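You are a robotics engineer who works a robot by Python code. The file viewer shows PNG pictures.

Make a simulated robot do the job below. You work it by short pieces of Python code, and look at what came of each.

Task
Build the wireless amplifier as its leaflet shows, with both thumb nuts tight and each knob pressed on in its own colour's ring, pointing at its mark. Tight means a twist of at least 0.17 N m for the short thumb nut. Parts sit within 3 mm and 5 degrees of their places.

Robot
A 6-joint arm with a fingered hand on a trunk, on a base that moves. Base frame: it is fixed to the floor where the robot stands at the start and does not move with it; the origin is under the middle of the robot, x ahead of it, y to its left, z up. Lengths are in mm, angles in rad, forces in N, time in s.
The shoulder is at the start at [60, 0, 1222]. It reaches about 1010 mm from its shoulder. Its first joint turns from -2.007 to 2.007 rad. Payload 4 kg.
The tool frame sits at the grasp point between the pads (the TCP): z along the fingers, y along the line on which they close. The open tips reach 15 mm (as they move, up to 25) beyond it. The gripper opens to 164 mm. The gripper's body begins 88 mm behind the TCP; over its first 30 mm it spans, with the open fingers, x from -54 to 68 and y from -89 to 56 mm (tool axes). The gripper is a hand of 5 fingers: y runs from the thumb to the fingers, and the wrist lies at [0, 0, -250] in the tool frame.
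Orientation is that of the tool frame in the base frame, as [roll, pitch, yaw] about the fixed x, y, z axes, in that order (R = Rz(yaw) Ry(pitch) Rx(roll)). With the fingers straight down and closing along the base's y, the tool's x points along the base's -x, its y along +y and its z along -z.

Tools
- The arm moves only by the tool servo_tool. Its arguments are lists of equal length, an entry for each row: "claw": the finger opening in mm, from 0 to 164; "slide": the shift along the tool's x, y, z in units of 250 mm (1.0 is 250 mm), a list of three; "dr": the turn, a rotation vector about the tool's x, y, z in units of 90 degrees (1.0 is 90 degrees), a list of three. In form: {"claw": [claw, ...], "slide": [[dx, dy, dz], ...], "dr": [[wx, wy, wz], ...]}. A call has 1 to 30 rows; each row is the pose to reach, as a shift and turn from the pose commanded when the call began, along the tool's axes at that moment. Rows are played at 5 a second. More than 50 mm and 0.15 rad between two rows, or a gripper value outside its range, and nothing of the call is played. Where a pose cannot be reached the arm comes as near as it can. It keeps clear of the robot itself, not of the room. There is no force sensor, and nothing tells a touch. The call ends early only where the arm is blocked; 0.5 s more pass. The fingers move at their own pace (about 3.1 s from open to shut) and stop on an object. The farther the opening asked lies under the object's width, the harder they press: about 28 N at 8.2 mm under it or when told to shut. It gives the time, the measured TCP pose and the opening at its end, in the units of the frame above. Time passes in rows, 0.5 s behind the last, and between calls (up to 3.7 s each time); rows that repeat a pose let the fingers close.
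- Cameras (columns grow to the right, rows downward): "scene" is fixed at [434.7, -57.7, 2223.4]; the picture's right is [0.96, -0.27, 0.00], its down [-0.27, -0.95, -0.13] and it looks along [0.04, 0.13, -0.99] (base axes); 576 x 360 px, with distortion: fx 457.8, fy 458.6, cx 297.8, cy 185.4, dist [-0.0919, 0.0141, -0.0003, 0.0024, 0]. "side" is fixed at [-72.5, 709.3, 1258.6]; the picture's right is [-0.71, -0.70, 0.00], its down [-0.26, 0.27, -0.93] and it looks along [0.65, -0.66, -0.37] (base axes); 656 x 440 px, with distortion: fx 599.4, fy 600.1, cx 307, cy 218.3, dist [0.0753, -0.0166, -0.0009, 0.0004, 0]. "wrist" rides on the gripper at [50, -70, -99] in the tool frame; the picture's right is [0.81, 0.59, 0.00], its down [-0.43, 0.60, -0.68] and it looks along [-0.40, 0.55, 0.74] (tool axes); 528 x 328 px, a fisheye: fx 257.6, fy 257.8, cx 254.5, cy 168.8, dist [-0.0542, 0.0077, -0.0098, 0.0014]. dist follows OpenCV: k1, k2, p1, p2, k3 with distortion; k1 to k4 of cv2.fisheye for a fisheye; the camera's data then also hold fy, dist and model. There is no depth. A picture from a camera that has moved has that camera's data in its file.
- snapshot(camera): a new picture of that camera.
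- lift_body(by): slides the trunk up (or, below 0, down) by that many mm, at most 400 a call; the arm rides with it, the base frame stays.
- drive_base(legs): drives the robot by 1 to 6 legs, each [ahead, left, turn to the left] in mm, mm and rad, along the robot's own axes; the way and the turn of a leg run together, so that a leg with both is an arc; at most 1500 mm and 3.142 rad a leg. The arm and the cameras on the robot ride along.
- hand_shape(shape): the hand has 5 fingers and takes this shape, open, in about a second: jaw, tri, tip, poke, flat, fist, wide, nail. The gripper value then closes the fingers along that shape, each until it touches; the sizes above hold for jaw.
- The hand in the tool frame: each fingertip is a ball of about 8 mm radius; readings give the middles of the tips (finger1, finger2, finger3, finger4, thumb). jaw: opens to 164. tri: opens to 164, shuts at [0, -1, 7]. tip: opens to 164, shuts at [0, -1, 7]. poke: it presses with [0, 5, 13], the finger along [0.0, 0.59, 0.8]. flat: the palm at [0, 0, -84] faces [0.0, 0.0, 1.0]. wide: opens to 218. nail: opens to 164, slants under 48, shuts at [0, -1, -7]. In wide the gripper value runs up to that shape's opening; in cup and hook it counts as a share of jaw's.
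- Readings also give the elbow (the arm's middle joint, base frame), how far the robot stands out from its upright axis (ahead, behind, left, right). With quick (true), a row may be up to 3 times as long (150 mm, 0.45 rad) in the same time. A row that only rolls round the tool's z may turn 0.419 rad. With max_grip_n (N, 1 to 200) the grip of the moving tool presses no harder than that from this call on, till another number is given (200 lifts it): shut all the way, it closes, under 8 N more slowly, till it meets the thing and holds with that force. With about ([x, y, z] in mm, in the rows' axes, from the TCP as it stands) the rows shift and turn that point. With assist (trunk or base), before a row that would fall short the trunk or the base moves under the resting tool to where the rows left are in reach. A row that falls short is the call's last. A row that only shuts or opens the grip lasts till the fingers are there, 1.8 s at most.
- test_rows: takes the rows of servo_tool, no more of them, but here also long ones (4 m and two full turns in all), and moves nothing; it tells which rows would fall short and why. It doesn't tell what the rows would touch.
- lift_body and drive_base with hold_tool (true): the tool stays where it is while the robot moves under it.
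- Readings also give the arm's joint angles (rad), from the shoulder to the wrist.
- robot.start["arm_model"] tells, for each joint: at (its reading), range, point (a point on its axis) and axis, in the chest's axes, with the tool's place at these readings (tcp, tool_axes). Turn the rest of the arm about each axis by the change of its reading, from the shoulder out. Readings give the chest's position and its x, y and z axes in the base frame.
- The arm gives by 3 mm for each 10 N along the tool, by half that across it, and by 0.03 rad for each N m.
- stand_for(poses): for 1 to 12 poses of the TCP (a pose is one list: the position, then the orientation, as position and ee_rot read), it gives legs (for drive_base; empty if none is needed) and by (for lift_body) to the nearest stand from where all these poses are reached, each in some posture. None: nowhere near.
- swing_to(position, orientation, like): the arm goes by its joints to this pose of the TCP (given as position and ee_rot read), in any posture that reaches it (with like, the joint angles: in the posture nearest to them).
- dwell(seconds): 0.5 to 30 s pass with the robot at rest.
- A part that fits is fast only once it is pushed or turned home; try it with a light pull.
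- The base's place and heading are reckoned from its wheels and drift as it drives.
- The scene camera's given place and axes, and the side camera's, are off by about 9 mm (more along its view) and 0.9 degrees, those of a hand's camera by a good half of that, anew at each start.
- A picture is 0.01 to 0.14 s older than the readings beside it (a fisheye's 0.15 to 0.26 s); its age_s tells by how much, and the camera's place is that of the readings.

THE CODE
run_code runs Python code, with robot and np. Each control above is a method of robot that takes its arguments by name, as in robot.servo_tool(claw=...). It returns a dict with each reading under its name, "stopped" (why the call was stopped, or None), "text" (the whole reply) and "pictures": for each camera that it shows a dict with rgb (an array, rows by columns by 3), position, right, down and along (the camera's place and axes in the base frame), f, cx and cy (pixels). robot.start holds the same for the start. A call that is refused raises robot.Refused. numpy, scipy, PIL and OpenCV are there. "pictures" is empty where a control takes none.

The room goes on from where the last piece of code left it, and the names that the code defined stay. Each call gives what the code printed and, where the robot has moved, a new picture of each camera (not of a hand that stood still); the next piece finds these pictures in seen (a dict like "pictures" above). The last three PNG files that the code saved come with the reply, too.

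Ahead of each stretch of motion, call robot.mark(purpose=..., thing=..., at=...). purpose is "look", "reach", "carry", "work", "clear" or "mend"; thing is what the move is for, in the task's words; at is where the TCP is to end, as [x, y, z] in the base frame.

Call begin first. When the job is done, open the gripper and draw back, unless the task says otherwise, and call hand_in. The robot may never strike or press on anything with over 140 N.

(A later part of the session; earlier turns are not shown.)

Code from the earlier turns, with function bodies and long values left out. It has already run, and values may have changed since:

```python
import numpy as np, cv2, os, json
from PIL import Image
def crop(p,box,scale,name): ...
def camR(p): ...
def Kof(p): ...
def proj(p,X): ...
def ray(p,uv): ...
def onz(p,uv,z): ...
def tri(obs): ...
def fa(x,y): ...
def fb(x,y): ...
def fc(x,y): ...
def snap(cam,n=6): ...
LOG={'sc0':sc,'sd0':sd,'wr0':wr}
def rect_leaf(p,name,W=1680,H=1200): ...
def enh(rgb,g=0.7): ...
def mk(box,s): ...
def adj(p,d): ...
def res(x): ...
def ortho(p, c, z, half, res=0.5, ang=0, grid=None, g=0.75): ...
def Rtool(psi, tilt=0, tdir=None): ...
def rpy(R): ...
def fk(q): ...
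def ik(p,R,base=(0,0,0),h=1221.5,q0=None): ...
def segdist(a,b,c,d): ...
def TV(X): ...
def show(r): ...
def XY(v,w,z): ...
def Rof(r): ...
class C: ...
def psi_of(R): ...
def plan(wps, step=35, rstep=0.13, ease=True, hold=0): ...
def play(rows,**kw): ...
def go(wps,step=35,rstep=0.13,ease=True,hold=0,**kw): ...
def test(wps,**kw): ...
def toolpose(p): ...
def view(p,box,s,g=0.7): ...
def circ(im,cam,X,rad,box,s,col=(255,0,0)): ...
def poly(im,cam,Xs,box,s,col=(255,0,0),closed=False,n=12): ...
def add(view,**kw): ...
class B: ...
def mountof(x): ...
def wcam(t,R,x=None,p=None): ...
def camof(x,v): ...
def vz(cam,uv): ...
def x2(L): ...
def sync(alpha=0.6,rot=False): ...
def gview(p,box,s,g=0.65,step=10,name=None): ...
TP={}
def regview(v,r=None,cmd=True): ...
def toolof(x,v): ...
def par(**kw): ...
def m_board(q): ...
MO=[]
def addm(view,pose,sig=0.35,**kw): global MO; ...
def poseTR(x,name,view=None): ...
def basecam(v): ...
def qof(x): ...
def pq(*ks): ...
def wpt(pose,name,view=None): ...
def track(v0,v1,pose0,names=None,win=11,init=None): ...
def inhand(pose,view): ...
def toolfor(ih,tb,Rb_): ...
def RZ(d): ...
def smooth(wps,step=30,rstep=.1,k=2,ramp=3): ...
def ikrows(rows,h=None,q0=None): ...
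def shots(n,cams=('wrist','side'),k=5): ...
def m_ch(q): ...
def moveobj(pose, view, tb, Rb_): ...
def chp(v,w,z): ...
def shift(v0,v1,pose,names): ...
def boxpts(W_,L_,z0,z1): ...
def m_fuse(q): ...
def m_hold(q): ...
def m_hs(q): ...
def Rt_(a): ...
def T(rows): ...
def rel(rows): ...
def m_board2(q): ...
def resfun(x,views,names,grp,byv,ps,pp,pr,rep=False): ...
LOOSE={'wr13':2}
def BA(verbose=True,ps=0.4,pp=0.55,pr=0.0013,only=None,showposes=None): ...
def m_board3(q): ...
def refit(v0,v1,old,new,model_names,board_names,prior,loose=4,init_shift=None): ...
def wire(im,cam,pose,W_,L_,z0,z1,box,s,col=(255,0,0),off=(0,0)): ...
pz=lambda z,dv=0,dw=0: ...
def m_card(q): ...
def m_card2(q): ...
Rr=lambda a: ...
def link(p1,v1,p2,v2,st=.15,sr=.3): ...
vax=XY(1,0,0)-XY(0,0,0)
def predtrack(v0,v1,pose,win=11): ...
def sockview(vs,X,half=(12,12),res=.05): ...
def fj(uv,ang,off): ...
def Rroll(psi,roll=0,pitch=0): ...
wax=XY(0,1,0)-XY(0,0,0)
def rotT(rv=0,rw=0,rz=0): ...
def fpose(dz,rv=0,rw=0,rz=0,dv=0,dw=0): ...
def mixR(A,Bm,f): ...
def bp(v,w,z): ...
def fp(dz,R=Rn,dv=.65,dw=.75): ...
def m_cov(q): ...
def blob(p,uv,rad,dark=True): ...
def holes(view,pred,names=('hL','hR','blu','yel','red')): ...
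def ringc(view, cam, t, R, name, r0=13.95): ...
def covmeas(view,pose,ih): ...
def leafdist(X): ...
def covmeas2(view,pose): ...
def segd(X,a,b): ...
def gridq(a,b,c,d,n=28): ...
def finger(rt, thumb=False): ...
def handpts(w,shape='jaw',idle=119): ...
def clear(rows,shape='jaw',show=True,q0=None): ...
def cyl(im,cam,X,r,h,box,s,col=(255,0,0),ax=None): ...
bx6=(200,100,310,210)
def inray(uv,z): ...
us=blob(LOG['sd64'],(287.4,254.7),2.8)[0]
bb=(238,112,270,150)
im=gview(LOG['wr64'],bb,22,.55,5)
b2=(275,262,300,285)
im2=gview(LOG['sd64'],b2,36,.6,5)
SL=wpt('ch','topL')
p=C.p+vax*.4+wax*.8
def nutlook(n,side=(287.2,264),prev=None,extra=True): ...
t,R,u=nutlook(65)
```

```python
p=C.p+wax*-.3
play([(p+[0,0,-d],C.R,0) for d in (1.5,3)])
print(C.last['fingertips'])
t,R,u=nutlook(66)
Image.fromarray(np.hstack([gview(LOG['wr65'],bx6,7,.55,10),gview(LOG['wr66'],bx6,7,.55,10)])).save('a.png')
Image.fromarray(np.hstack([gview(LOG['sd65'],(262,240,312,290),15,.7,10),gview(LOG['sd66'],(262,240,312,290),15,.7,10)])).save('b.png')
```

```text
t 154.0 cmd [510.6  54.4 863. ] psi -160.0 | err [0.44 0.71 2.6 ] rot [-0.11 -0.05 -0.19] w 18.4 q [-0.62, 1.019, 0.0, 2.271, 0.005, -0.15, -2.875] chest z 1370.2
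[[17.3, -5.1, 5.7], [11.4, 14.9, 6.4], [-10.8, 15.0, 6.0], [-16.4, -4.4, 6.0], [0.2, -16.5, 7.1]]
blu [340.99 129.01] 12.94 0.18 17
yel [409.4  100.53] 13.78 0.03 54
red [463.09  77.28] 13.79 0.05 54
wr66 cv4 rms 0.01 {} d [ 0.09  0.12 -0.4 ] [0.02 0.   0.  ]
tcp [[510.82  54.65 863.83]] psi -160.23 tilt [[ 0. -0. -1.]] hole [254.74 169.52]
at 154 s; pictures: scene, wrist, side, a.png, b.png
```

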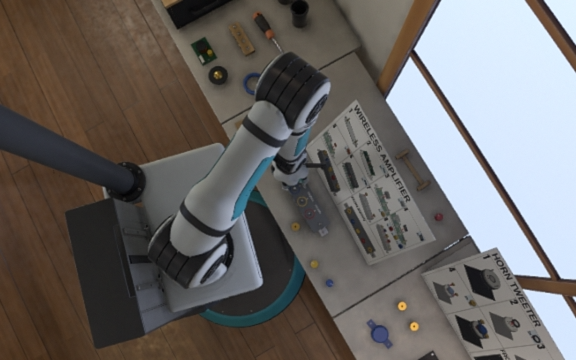

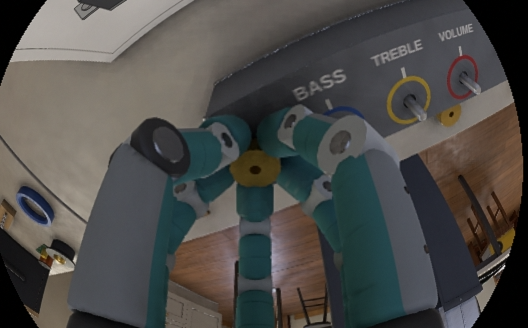

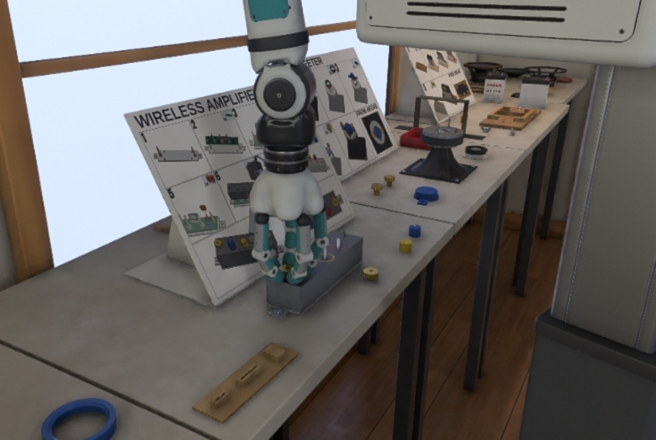

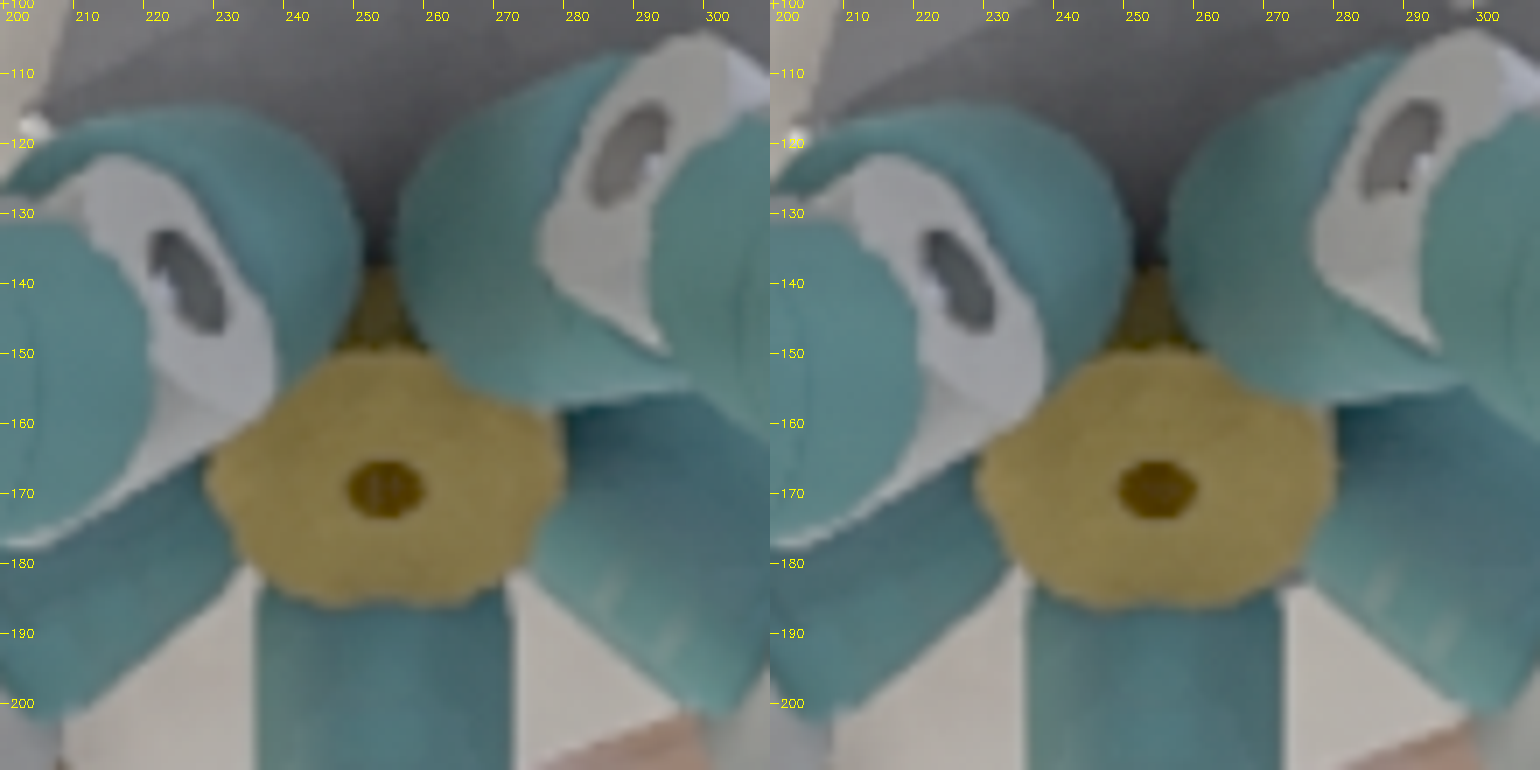

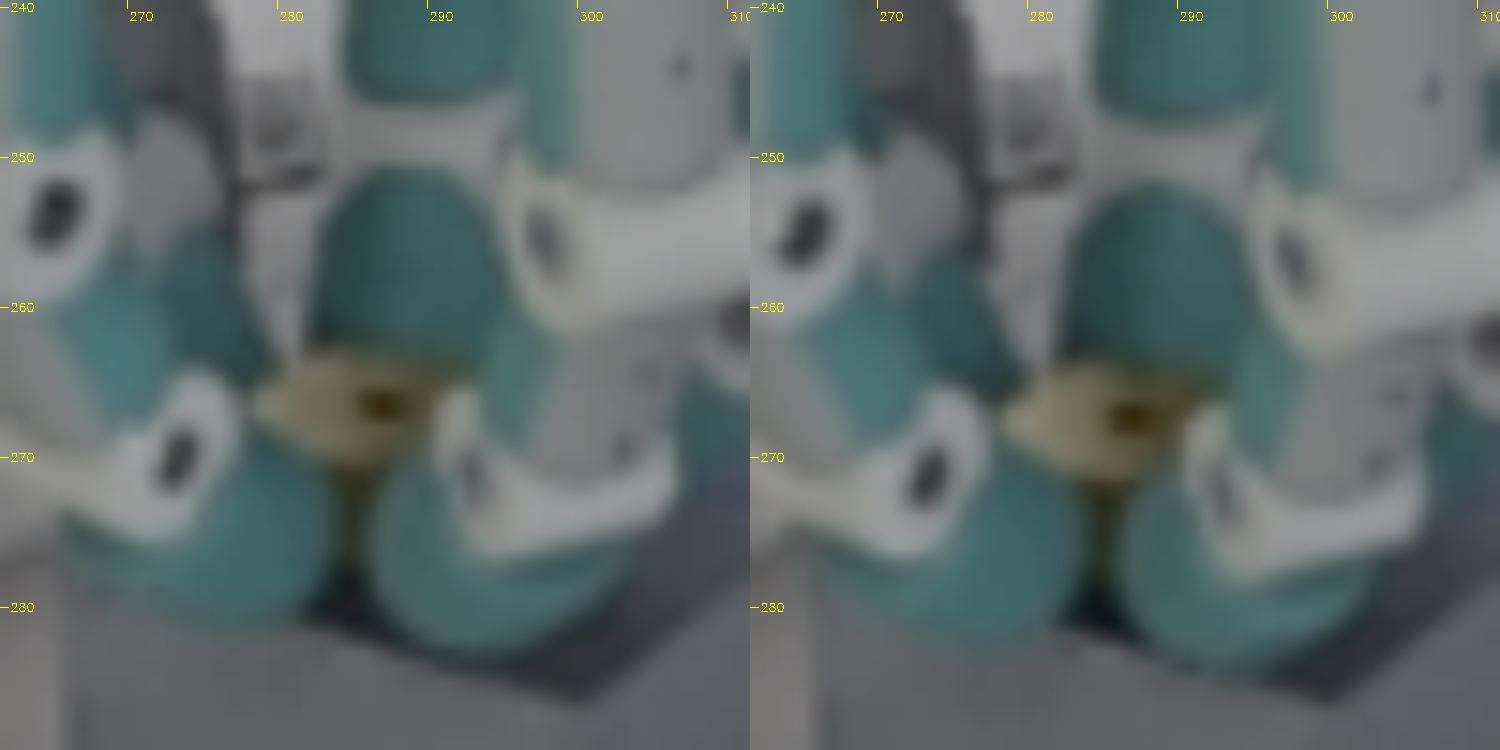

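```python
def stroke(psi_from,dpsi,axis,z0,z1,claw,off=(0,0),step=.40):
    n=int(np.ceil(abs(np.radians(dpsi))/step)); 
    wts=np.ones(n+1); wts[0]=wts[-1]=.5; s=np.cumsum(wts)/wts.sum(); rows=[]
    for f in s:
        R=Rtool(psi_from+dpsi*f); p=np.array(axis,float)-R@np.array([*off,0]); p[2]=z0+(z1-z0)*f; rows.append((p,R,claw))
    return rows
off=(.2,.4); axL=C.p+C.R@np.array([*off,0]); print(TV(axL))
robot.mark(purpose='work',thing='thumb nut',at=list(C.p+[0,0,-1.5]))
rows=stroke(200,-331,axL,863,861.5,0,off)
try: play(rows)
except robot.Refused as e: print('refused',e)
print(C.last['fingertips'])
t,R,u=nutlook(67)
Image.fromarray(np.hstack([gview(LOG['wr66'],bx6,7,.55,10),gview(LOG['wr67'],bx6,7,.55,10)])).save('a.png')
Image.fromarray(np.hstack([gview(LOG['sd66'],(262,240,312,290),15,.7,10),gview(LOG['sd67'],(262,240,312,290),15,.7,10)])).save('b.png')
```

```text
[[510.22  54.16 863.  ]]
t 157.6 cmd [510.44  54.55 861.5 ] psi -131.0 | err [ 1.73 -0.33  2.7 ] rot [ 0.11  0.04 -0.2 ] w 18.8 q [-0.616, 1.025, 0.0, 2.267, -0.016, -0.15, 2.918] chest z 1370.2
[[17.3, -5.1, 5.7], [10.3, 15.3, 6.6], [-10.8, 15.0, 6.0], [-16.4, -4.4, 6.0], [0.2, -16.5, 7.1]]
blu [329.33 164.35] 12.98 0.02 4
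yel [390.76 170.16] 14.77 0.16 20
red [437.73 170.26] 13.78 0.06 54
wr67 cv4 rms 0.03 {} d [ 4.54 -0.07 -1.06] [ 0.04 -0.01  0.07]
tcp [[515.99  52.72 861.99]] psi -131.14 tilt [[-0.  0. -1.]] hole [254.03 170.48]
at 158 s; pictures: scene, wrist, side, a.png, b.png
```

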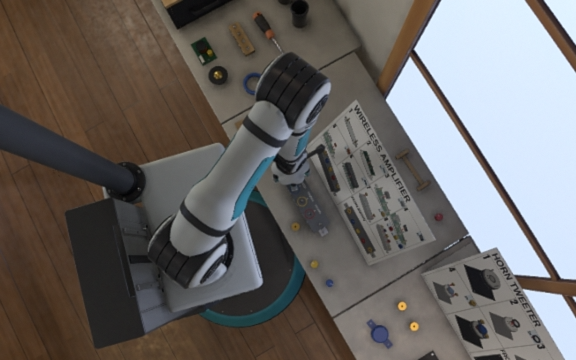

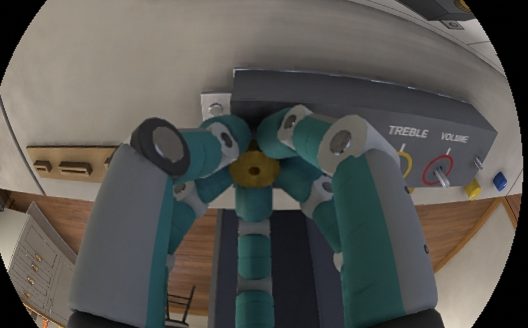

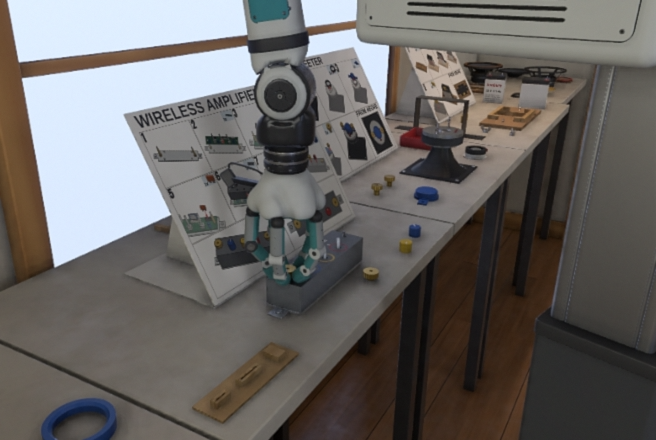

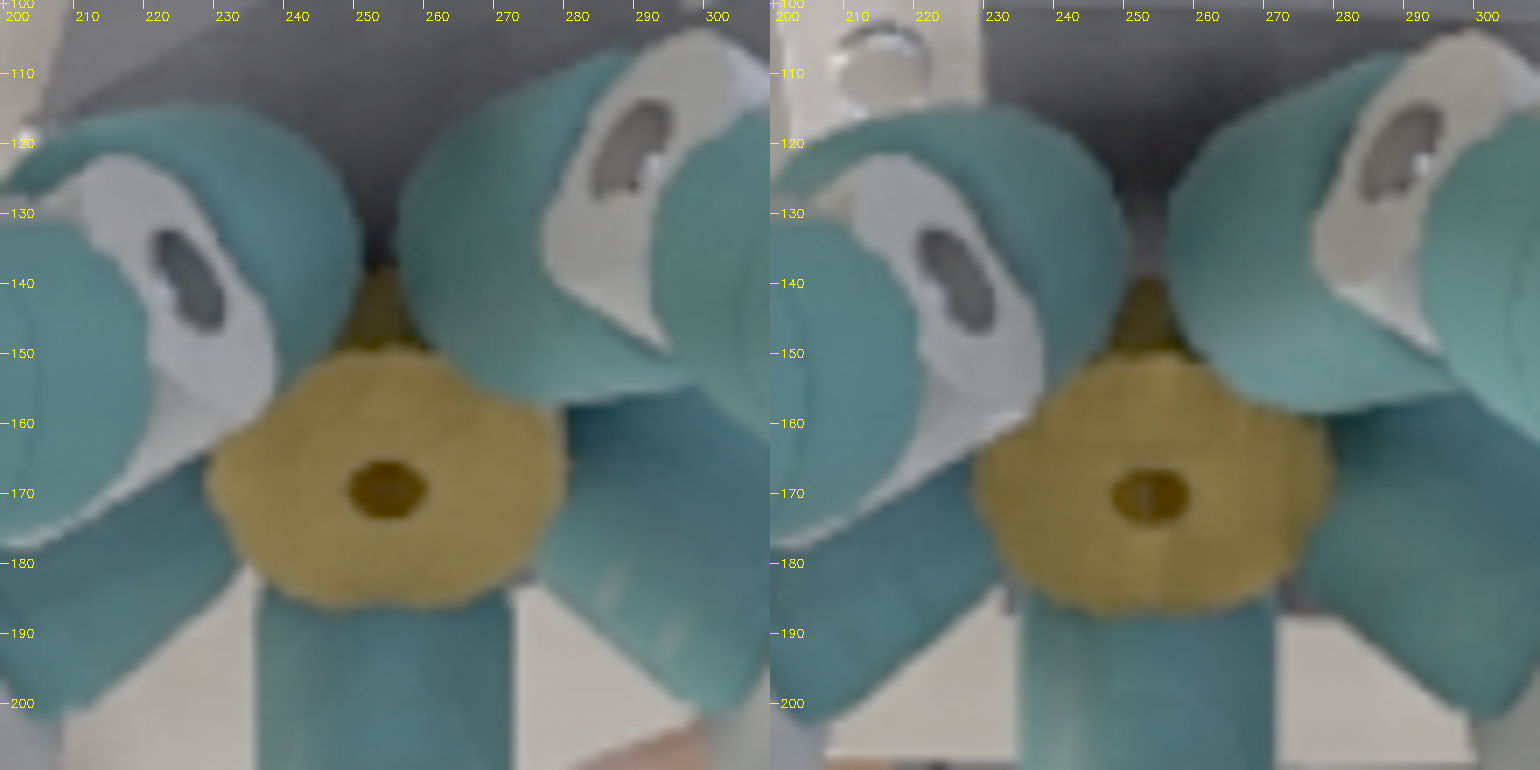

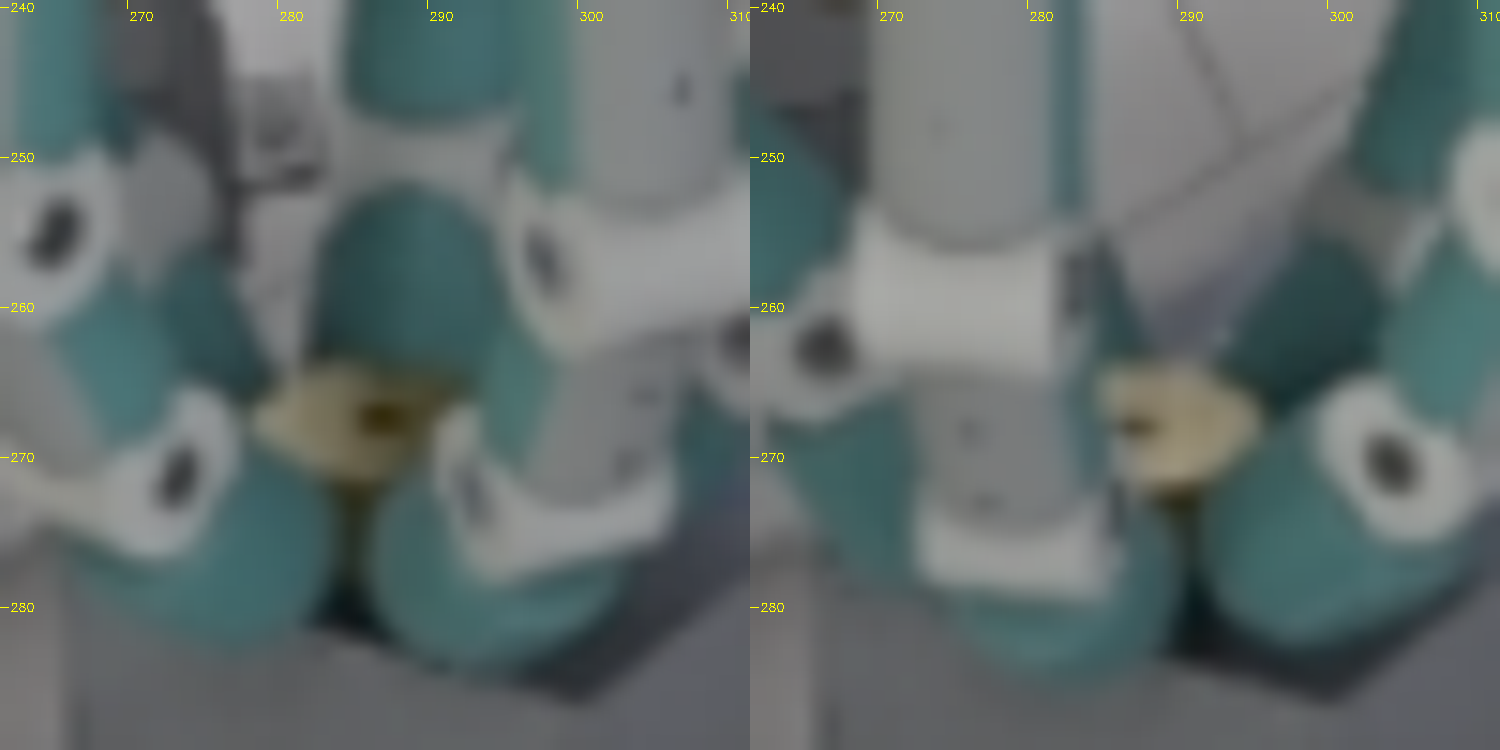

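```python
cam=wcam(*TP['wr67']); bb=(190,50,520,220); im=gview(LOG['wr67'],bb,5,.55,20)
wire(im,cam,'cv4',29.28,100.94,0,-41.3,bb,5)
for k in('blu','yel','red'): cyl(im,cam,wpt('cv4',k),13.8,0,bb,5,(0,255,0))
Image.fromarray(im).save('a.png'); print([(m[2],m[3]) for m in MO if m[0]=='wr67'], TV(TP['wr67'][0]),TV(np.array(C.last['position'])))
```

```text
[('red', array([437.73, 170.26]))] [[511.59  53.88 863.05]] [[512.16  54.22 864.2 ]]
at 158 s; pictures: a.png
```

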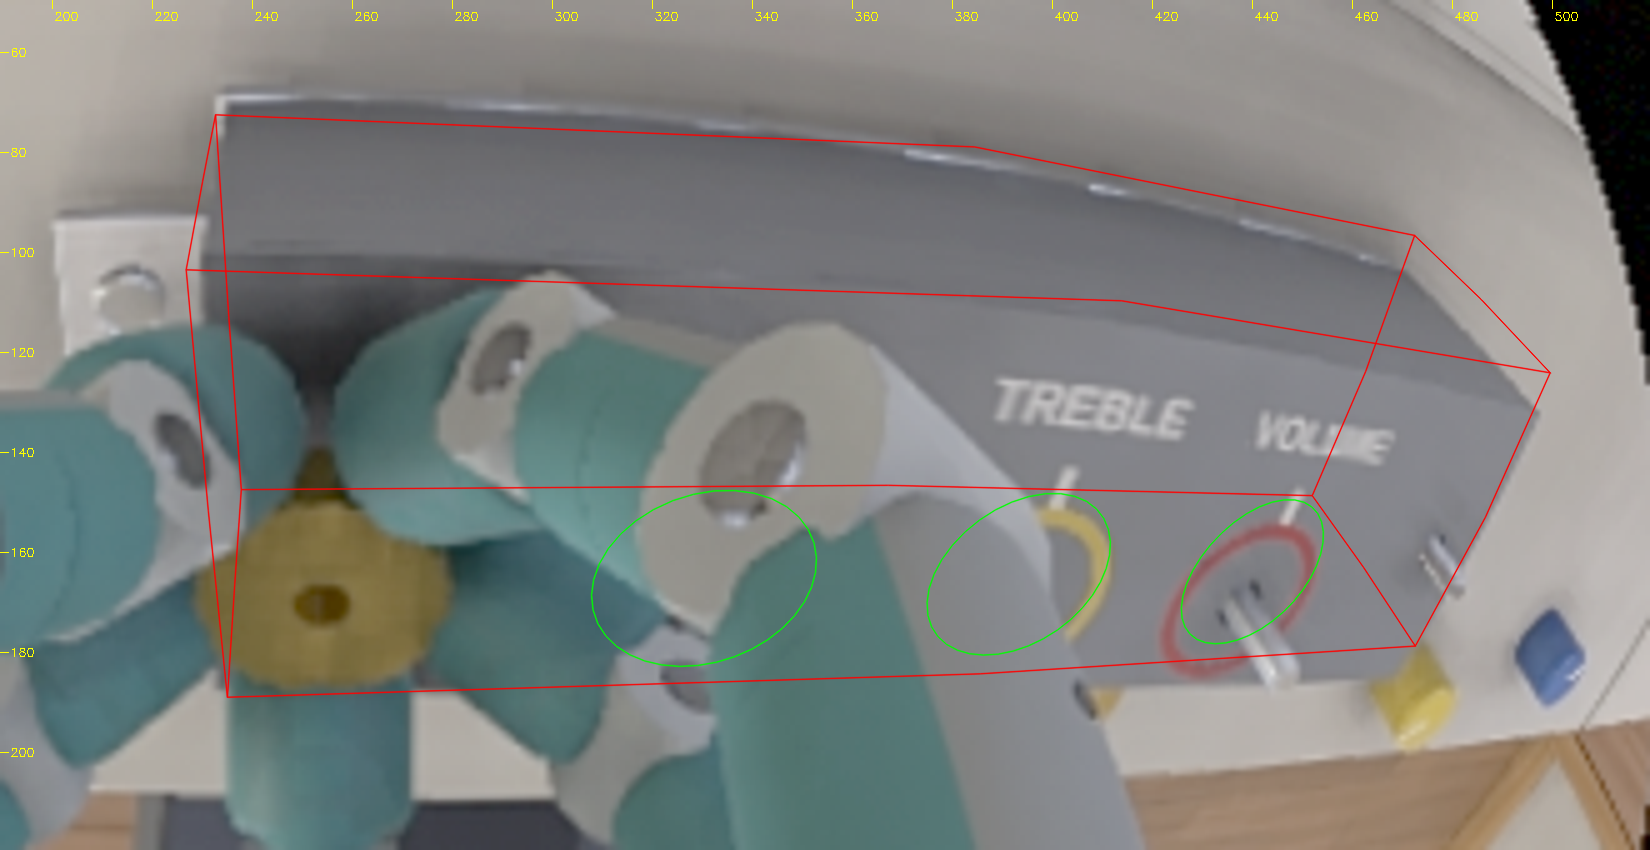

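```python
r=robot.snapshot(camera='wrist'); p=r['pictures']['wrist']; print({k:v for k,v in p.items() if k not in('rgb',)}); print(r.get('t'),r['text'][:300])
im=gview(p,bb,5,.55,20); cam=wcam(*toolpose(p)); wire(im,cam,'cv4',29.28,100.94,0,-41.3,bb,5)
for k in('blu','yel','red'): cyl(im,cam,wpt('cv4',k),13.8,0,bb,5,(0,255,0))
Image.fromarray(im).save('a.png'); print(psi_of(toolpose(p)[1]), LOG['wr67'].get('age_s'))
```

```text
{'position': array([569. , 192.7, 962.2]), 'right': array([ 0.22, -0.98, -0.  ]), 'down': array([-0.72, -0.16,  0.68]), 'along': array([-0.66, -0.15, -0.73]), 'f': 257.6, 'cx': 254.5, 'cy': 168.8, 'fy': 257.8, 'dist': array([-0.05,  0.01, -0.01,  0.  ]), 'model': 'fisheye', 'age_s': 0.166}
None taken
-131.21595156216867 0.166
at 158 s; pictures: a.png
```

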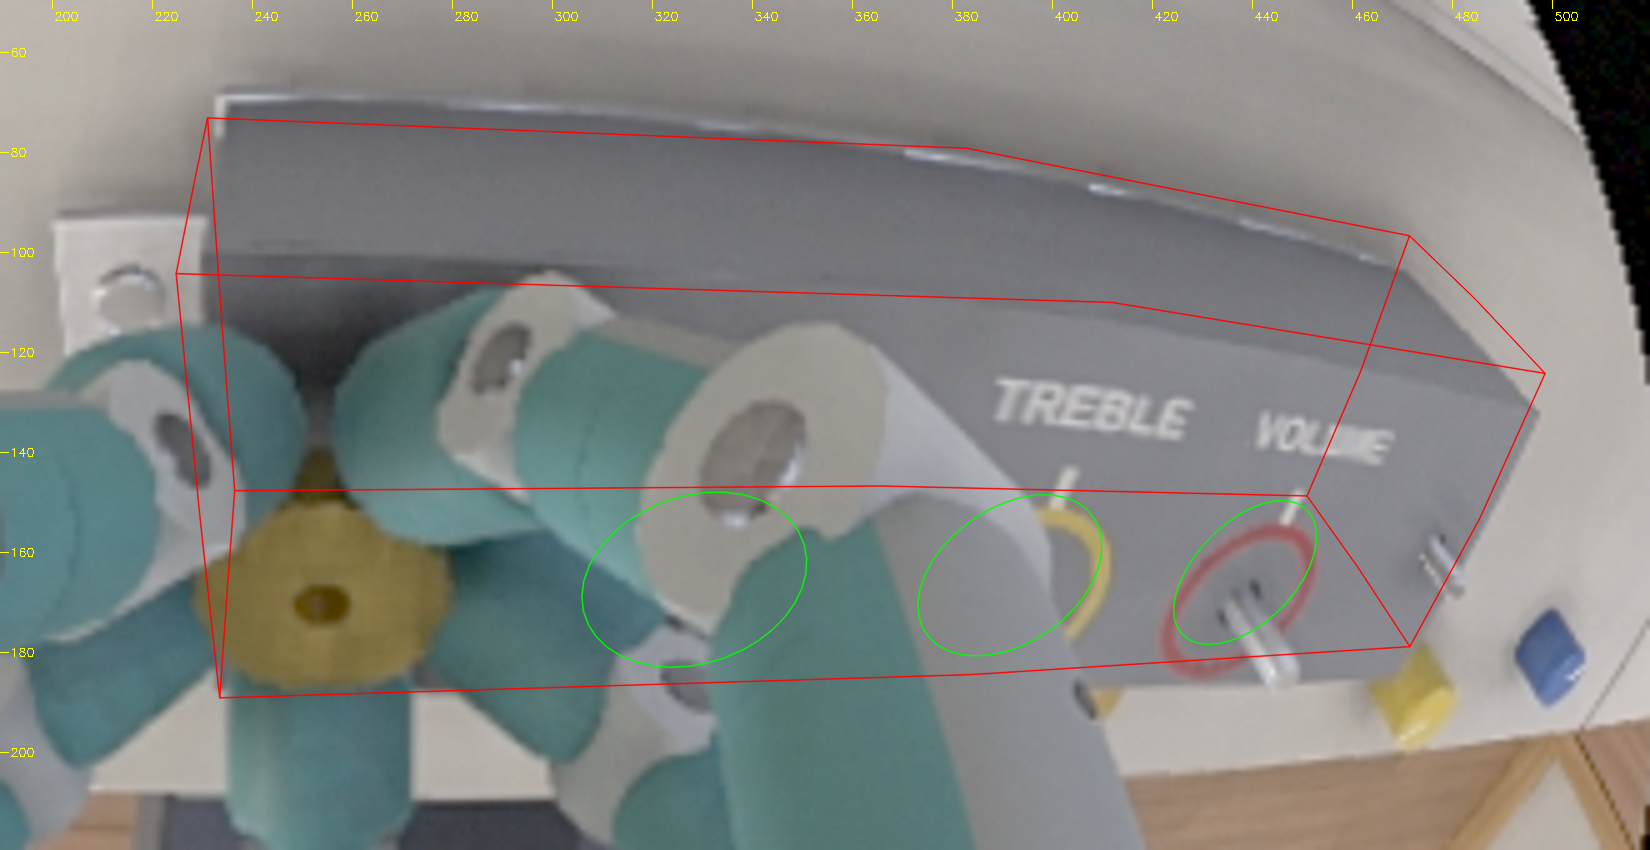

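```python
MO[:]=[m for m in MO if m[0]!='wr67']
def sidez(n,uv,ax):
    p=snap('side',24); LOG['sd%d'%n]=p; g=cv2.resize(p['rgb'].astype(np.float32).mean(2),None,fx=10,fy=10,interpolation=cv2.INTER_CUBIC)
    x0,y0=int((uv[0]-1.5+.5)*10),int((uv[1]-2.5+.5)*10); sub=cv2.GaussianBlur(g,(0,0),4)[y0:y0+50,x0:x0+30]; j,i=np.unravel_index(sub.argmin(),sub.shape); u=np.array([x0+i,y0+j])/10-.45
    zs=np.arange(850,870,.02); P=np.c_[np.full(len(zs),ax[0]),np.full(len(zs),ax[1]),zs]; z=zs[np.abs(proj(B.cam['sd'],P)[:,1]-u[1]).argmin()]
    print('side hole',u.round(2),'z %.2f'%z); return z
def back(psi_from,dpsi,axis,z1,off=(0,0),w=31):
    p,R=C.p.copy(),C.R.copy()
    rows=[(p,R,w),(p,R,w)]+stroke(psi_from,dpsi,axis,p[2],z1,w,off,.415)
    rows+=[(rows[-1][0],rows[-1][1],0)]*2
    return rows
robot.mark(purpose='work',thing='thumb nut',at=list(axL*[1,1,0]+[0,0,862]))
axL=axL+vax*-.2+wax*-.3
play(back(-131,331,axL,862.3,(0,.3)),max_grip_n=12)
print(C.last['fingertips'])
t,R,u=nutlook(68); sidez(68,(286.9,268),SL)
play(stroke(200,-331,axL,862.3,861.2,0,(0,.3),.415))
print(C.last['fingertips'])
shots(69,k=4); sidez(69,(287.2,268.5),SL)
Image.fromarray(np.hstack([gview(LOG['wr68'],bx6,7,.55,10),gview(LOG['wr69'],bx6,7,.55,10)])).save('a.png')
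Image.fromarray(np.hstack([gview(LOG['sd68'],(262,240,312,290),15,.7,10),gview(LOG['sd69'],(262,240,312,290),15,.7,10)])).save('b.png')
```

```text
t 163.3 cmd [510.32  53.89 862.3 ] psi -160.0 | err [0.05 0.15 0.  ] rot [ 0.16  0.11 -0.13] w 20.4 q [-0.614, 1.026, 0.0, 2.269, -0.028, -0.154, -2.847] chest z 1370.1
[[17.3, -6.6, 6.1], [10.3, 15.3, 6.6], [-10.2, 13.7, 5.8], [-16.9, -6.1, 7.2], [0.1, -18.3, 6.5]]
blu [339.88 134.89] 16.32 0.06 8
yel [410.74 100.16] 13.66 0.03 54
red [464.84  76.9 ] 13.65 0.04 54
wr68 cv4 rms 0.03 {} d [-0.95  0.73  0.39] [-0.03 -0.   -0.04]
tcp [[509.66  54.71 862.53]] psi -160.22 tilt [[-0.  0. -1.]] hole [254.08 168.62]
side hole [286.95 267.95] z 860.36
t 166.8 cmd [510.27  54.03 861.2 ] psi -131.0 | err [ 0.52 -0.81  0.4 ] rot [ 0.02  0.27 -0.14] w 20.0 q [-0.618, 1.028, 0.0, 2.265, -0.01, -0.15, 2.915] chest z 1370.2
[[17.3, -6.6, 6.1], [10.3, 15.3, 6.6], [-10.2, 13.7, 5.8], [-15.6, -4.5, 6.3], [0.0, -17.8, 5.6]]
side hole [286.95 268.45] z 859.56
at 167 s; pictures: scene, wrist, side, a.png, b.png
```

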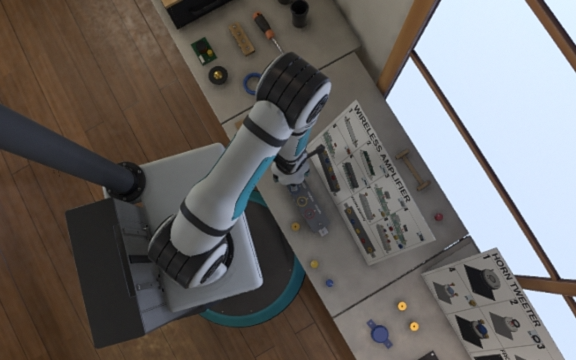

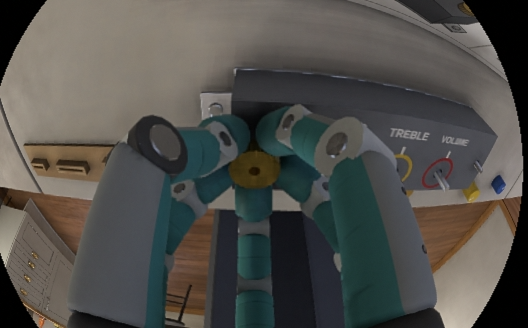

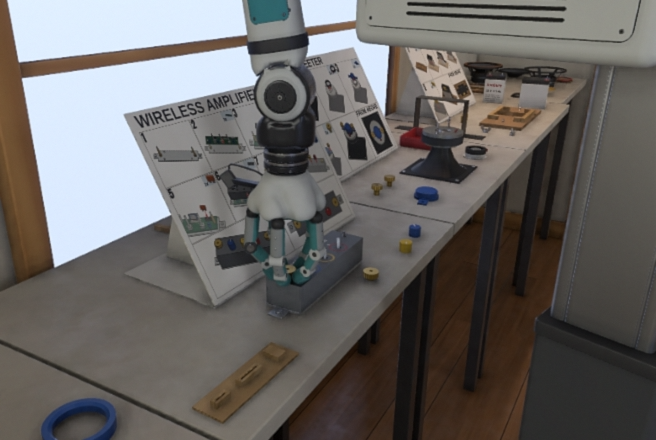

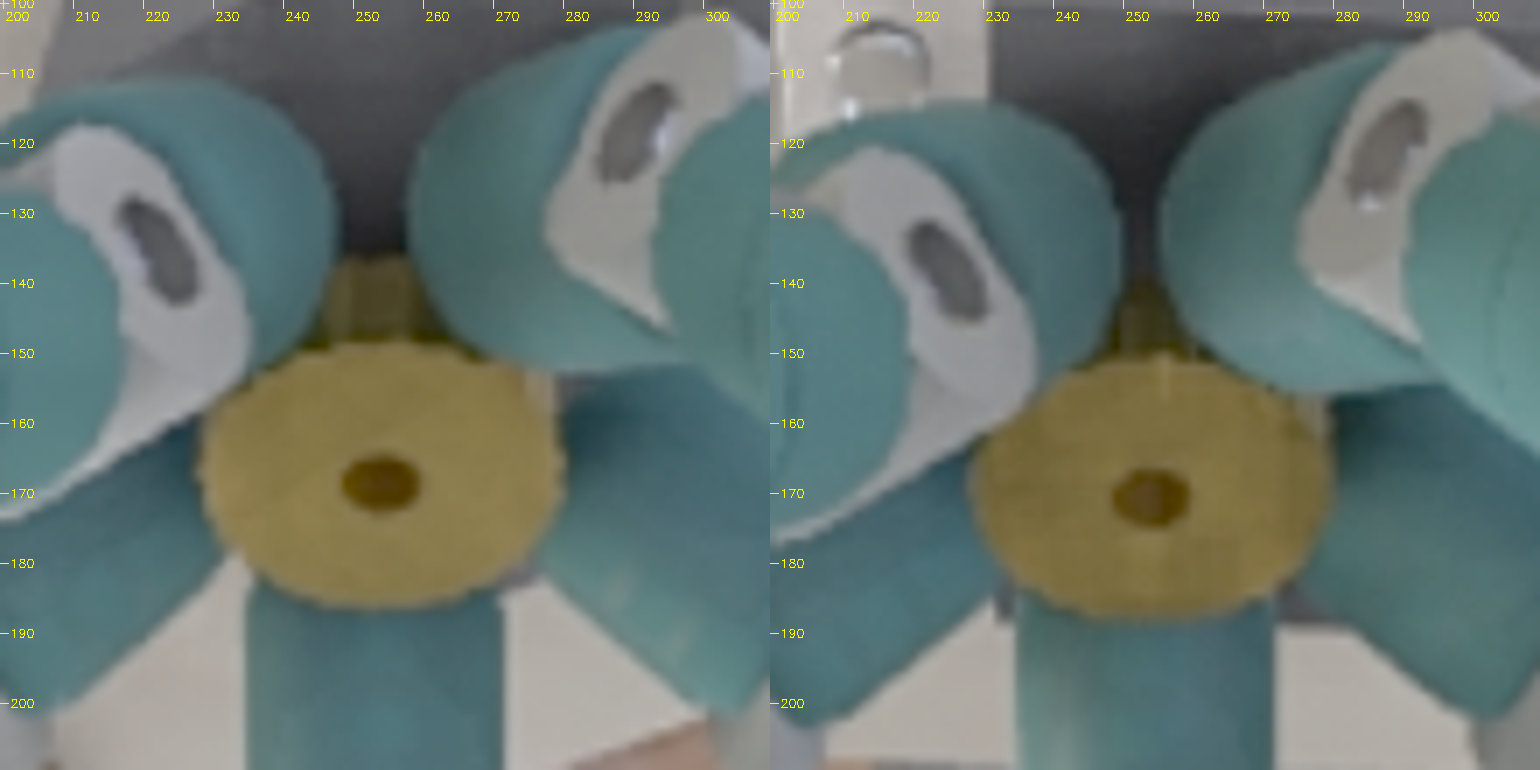

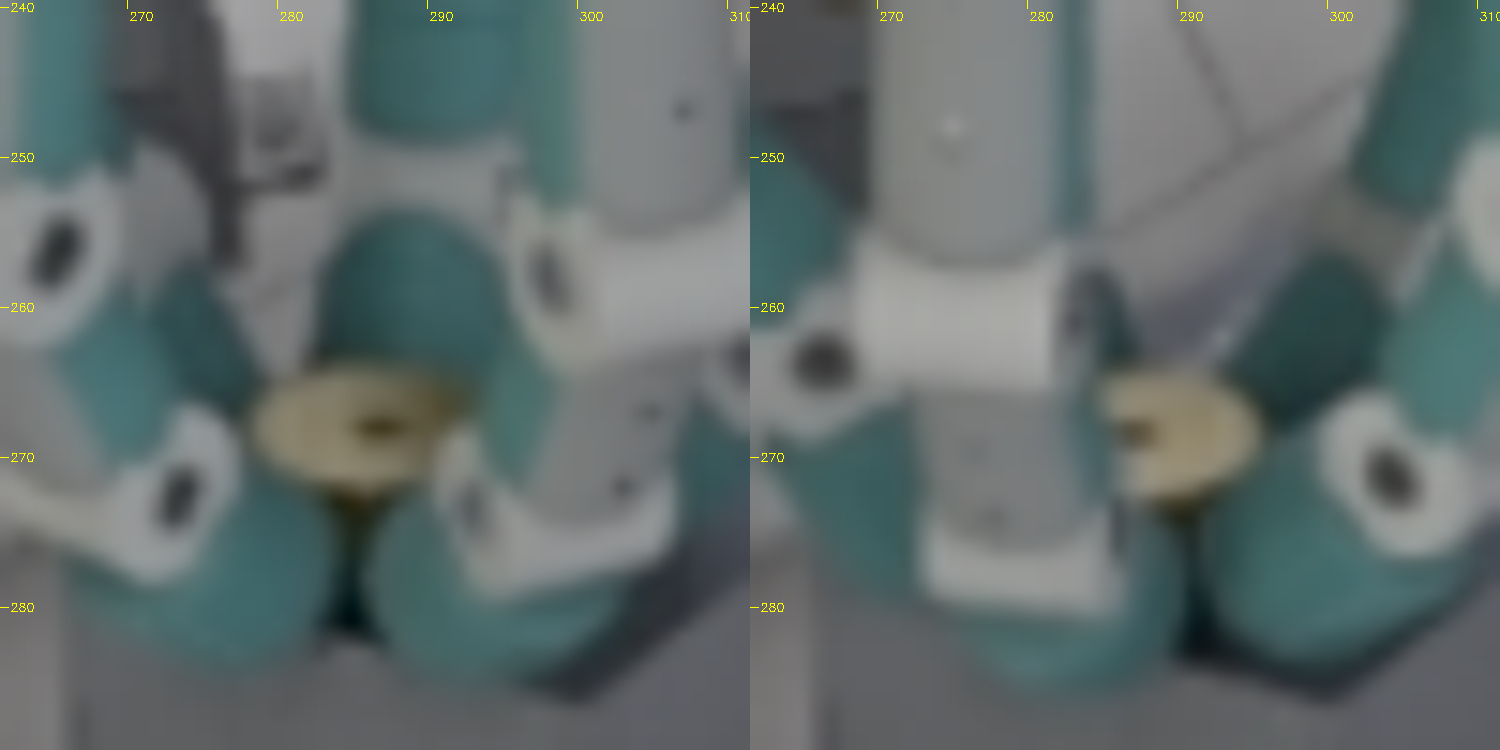

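```python
def cycle(n,z0,z1,uvy,grip=12):
    play(back(-131,331,axL,z0,(0,.3)),max_grip_n=grip)
    shots(n,k=4); sidez(n,(286.9,uvy),SL)
    play(stroke(200,-331,axL,z0,z1,0,(0,.3),.415)); print(C.last['fingertips'])
    shots(n+1,k=4); return sidez(n+1,(287.2,uvy+.5),SL)
robot.mark(purpose='work',thing='thumb nut',at=list(axL*[1,1,0]+[0,0,860.4]))
za=cycle(70,861.6,860.8,268.5)
if za<859.2: zb=cycle(72,861.2,860.5,269)
Image.fromarray(np.hstack([gview(LOG['wr71'],bx6,7,.55,10),gview(LOG['wr73'],bx6,7,.55,10)])).save('a.png') if 'wr73' in LOG else None
Image.fromarray(np.hstack([gview(LOG['sd%d'%n],(270,250,305,290),12,.7,10) for n in(70,71,72,73) if 'sd%d'%n in LOG])).save('b.png')
```

```text
t 172.7 cmd [510.32  53.89 861.6 ] psi -160.0 | err [ 1.53 -0.11 -0.1 ] rot [ 0.01 -0.09 -0.19] w 19.9 q [-0.616, 1.03, 0.0, 2.265, -0.019, -0.157, -2.857] chest z 1370.1
side hole [287.25 268.45] z 859.56
t 176.2 cmd [510.27  54.03 860.8 ] psi -131.0 | err [1.34 0.02 0.6 ] rot [ 0.23 -0.23 -0.08] w 18.8 q [-0.616, 1.03, 0.0, 2.267, -0.021, -0.162, 2.922] chest z 1369.5
[[17.4, -6.2, 6.4], [10.9, 14.7, 5.8], [-10.1, 14.5, 5.6], [-15.6, -4.5, 6.3], [0.1, -15.5, 5.4]]
side hole [287.05 268.95] z 858.76
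t 182.2 cmd [510.32  53.89 861.2 ] psi -160.0 | err [ 1.43 -0.09  0.1 ] rot [0.26 0.24 0.04] w 21.1 q [-0.614, 1.03, 0.0, 2.265, -0.035, -0.152, -2.845] chest z 1369.4
side hole [287.15 268.85] z 858.92
t 185.7 cmd [510.27  54.03 860.5 ] psi -131.0 | err [ 1.8 -0.2  0.4] rot [ 0.2  -0.18 -0.14] w 20.5 q [-0.618, 1.031, 0.0, 2.267, -0.005, -0.162, 2.909] chest z 1369.5
[[15.5, -4.6, 6.3], [10.4, 14.3, 6.2], [-10.1, 14.6, 6.3], [-17.5, -3.9, 6.5], [-0.1, -17.1, 6.1]]
side hole [285.75 269.55] z 857.80
at 186 s; pictures: scene, wrist, side, a.png, b.png
```

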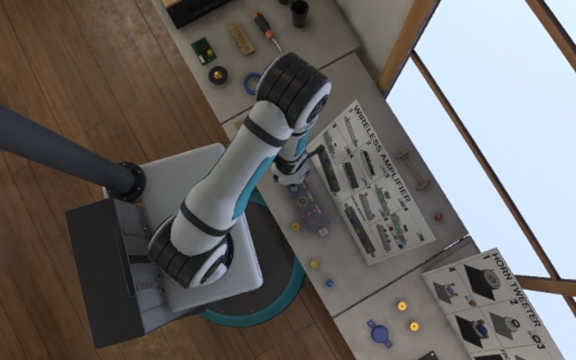

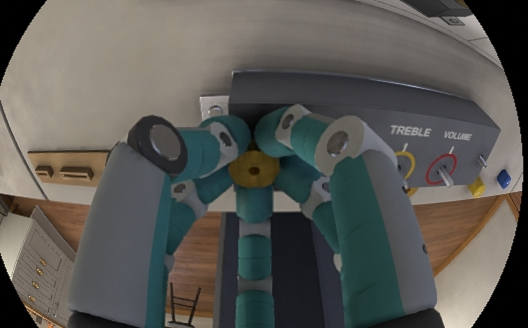

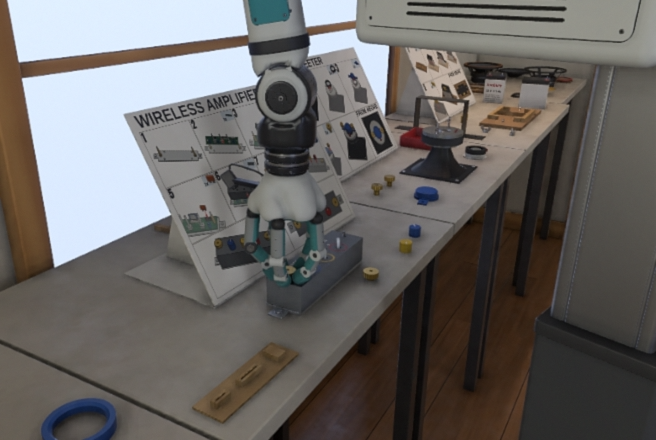

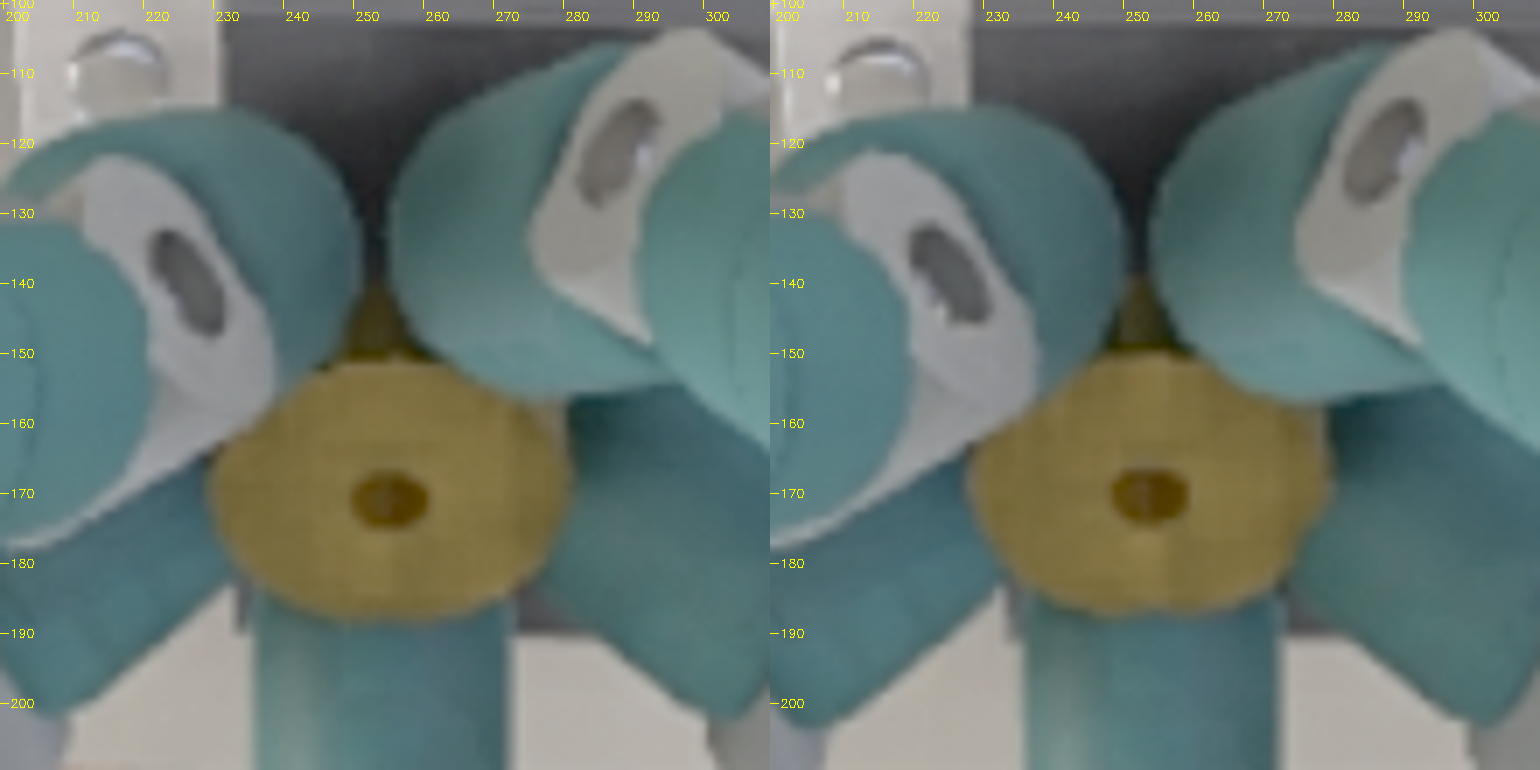

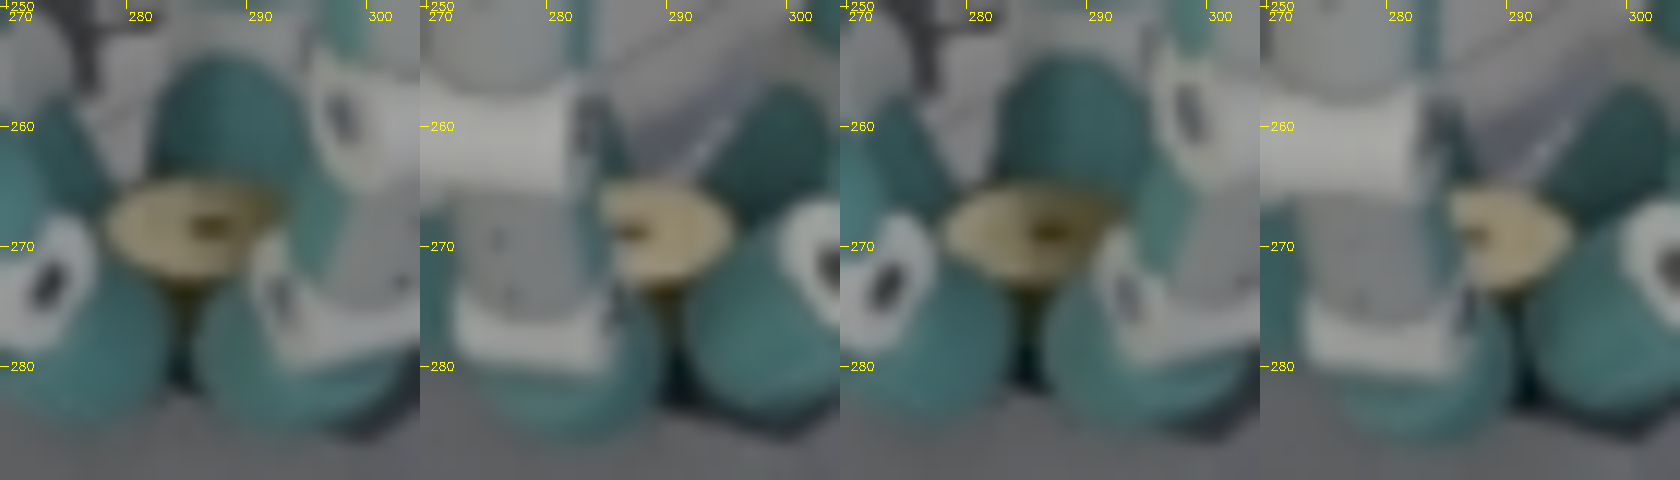

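```python
za=cycle(74,860.8,860.3,269.3)
Image.fromarray(np.hstack([gview(LOG['wr73'],bx6,7,.55,10),gview(LOG['wr75'],bx6,7,.55,10)])).save('a.png')
Image.fromarray(np.hstack([gview(LOG['sd%d'%n],(270,250,305,290),12,.7,10) for n in(72,73,74,75) if 'sd%d'%n in LOG])).save('b.png')
```

```text
t 191.8 cmd [510.32  53.89 860.8 ] psi -160.0 | err [ 1.68 -0.35  0.3 ] rot [ 0.27  0.18 -0.24] w 21.0 q [-0.613, 1.03, 0.0, 2.265, -0.028, -0.155, -2.85] chest z 1369.4
side hole [287.35 269.15] z 858.44
t 195.3 cmd [510.27  54.03 860.3 ] psi -131.0 | err [ 6.54 -1.87  0.9 ] rot [ 0.3  -0.32 -0.08] w 19.1 q [-0.611, 1.031, 0.0, 2.26, -0.012, -0.159, 2.909] chest z 1371.8
[[13.4, -2.0, 2.8], [13.7, 6.9, 3.8], [2.2, 19.5, 3.5], [-8.3, -13.1, 2.9], [1.4, -13.2, 4.8]]
side hole [286.85 269.55] z 857.80
at 195 s; pictures: scene, wrist, side, a.png, b.png
```

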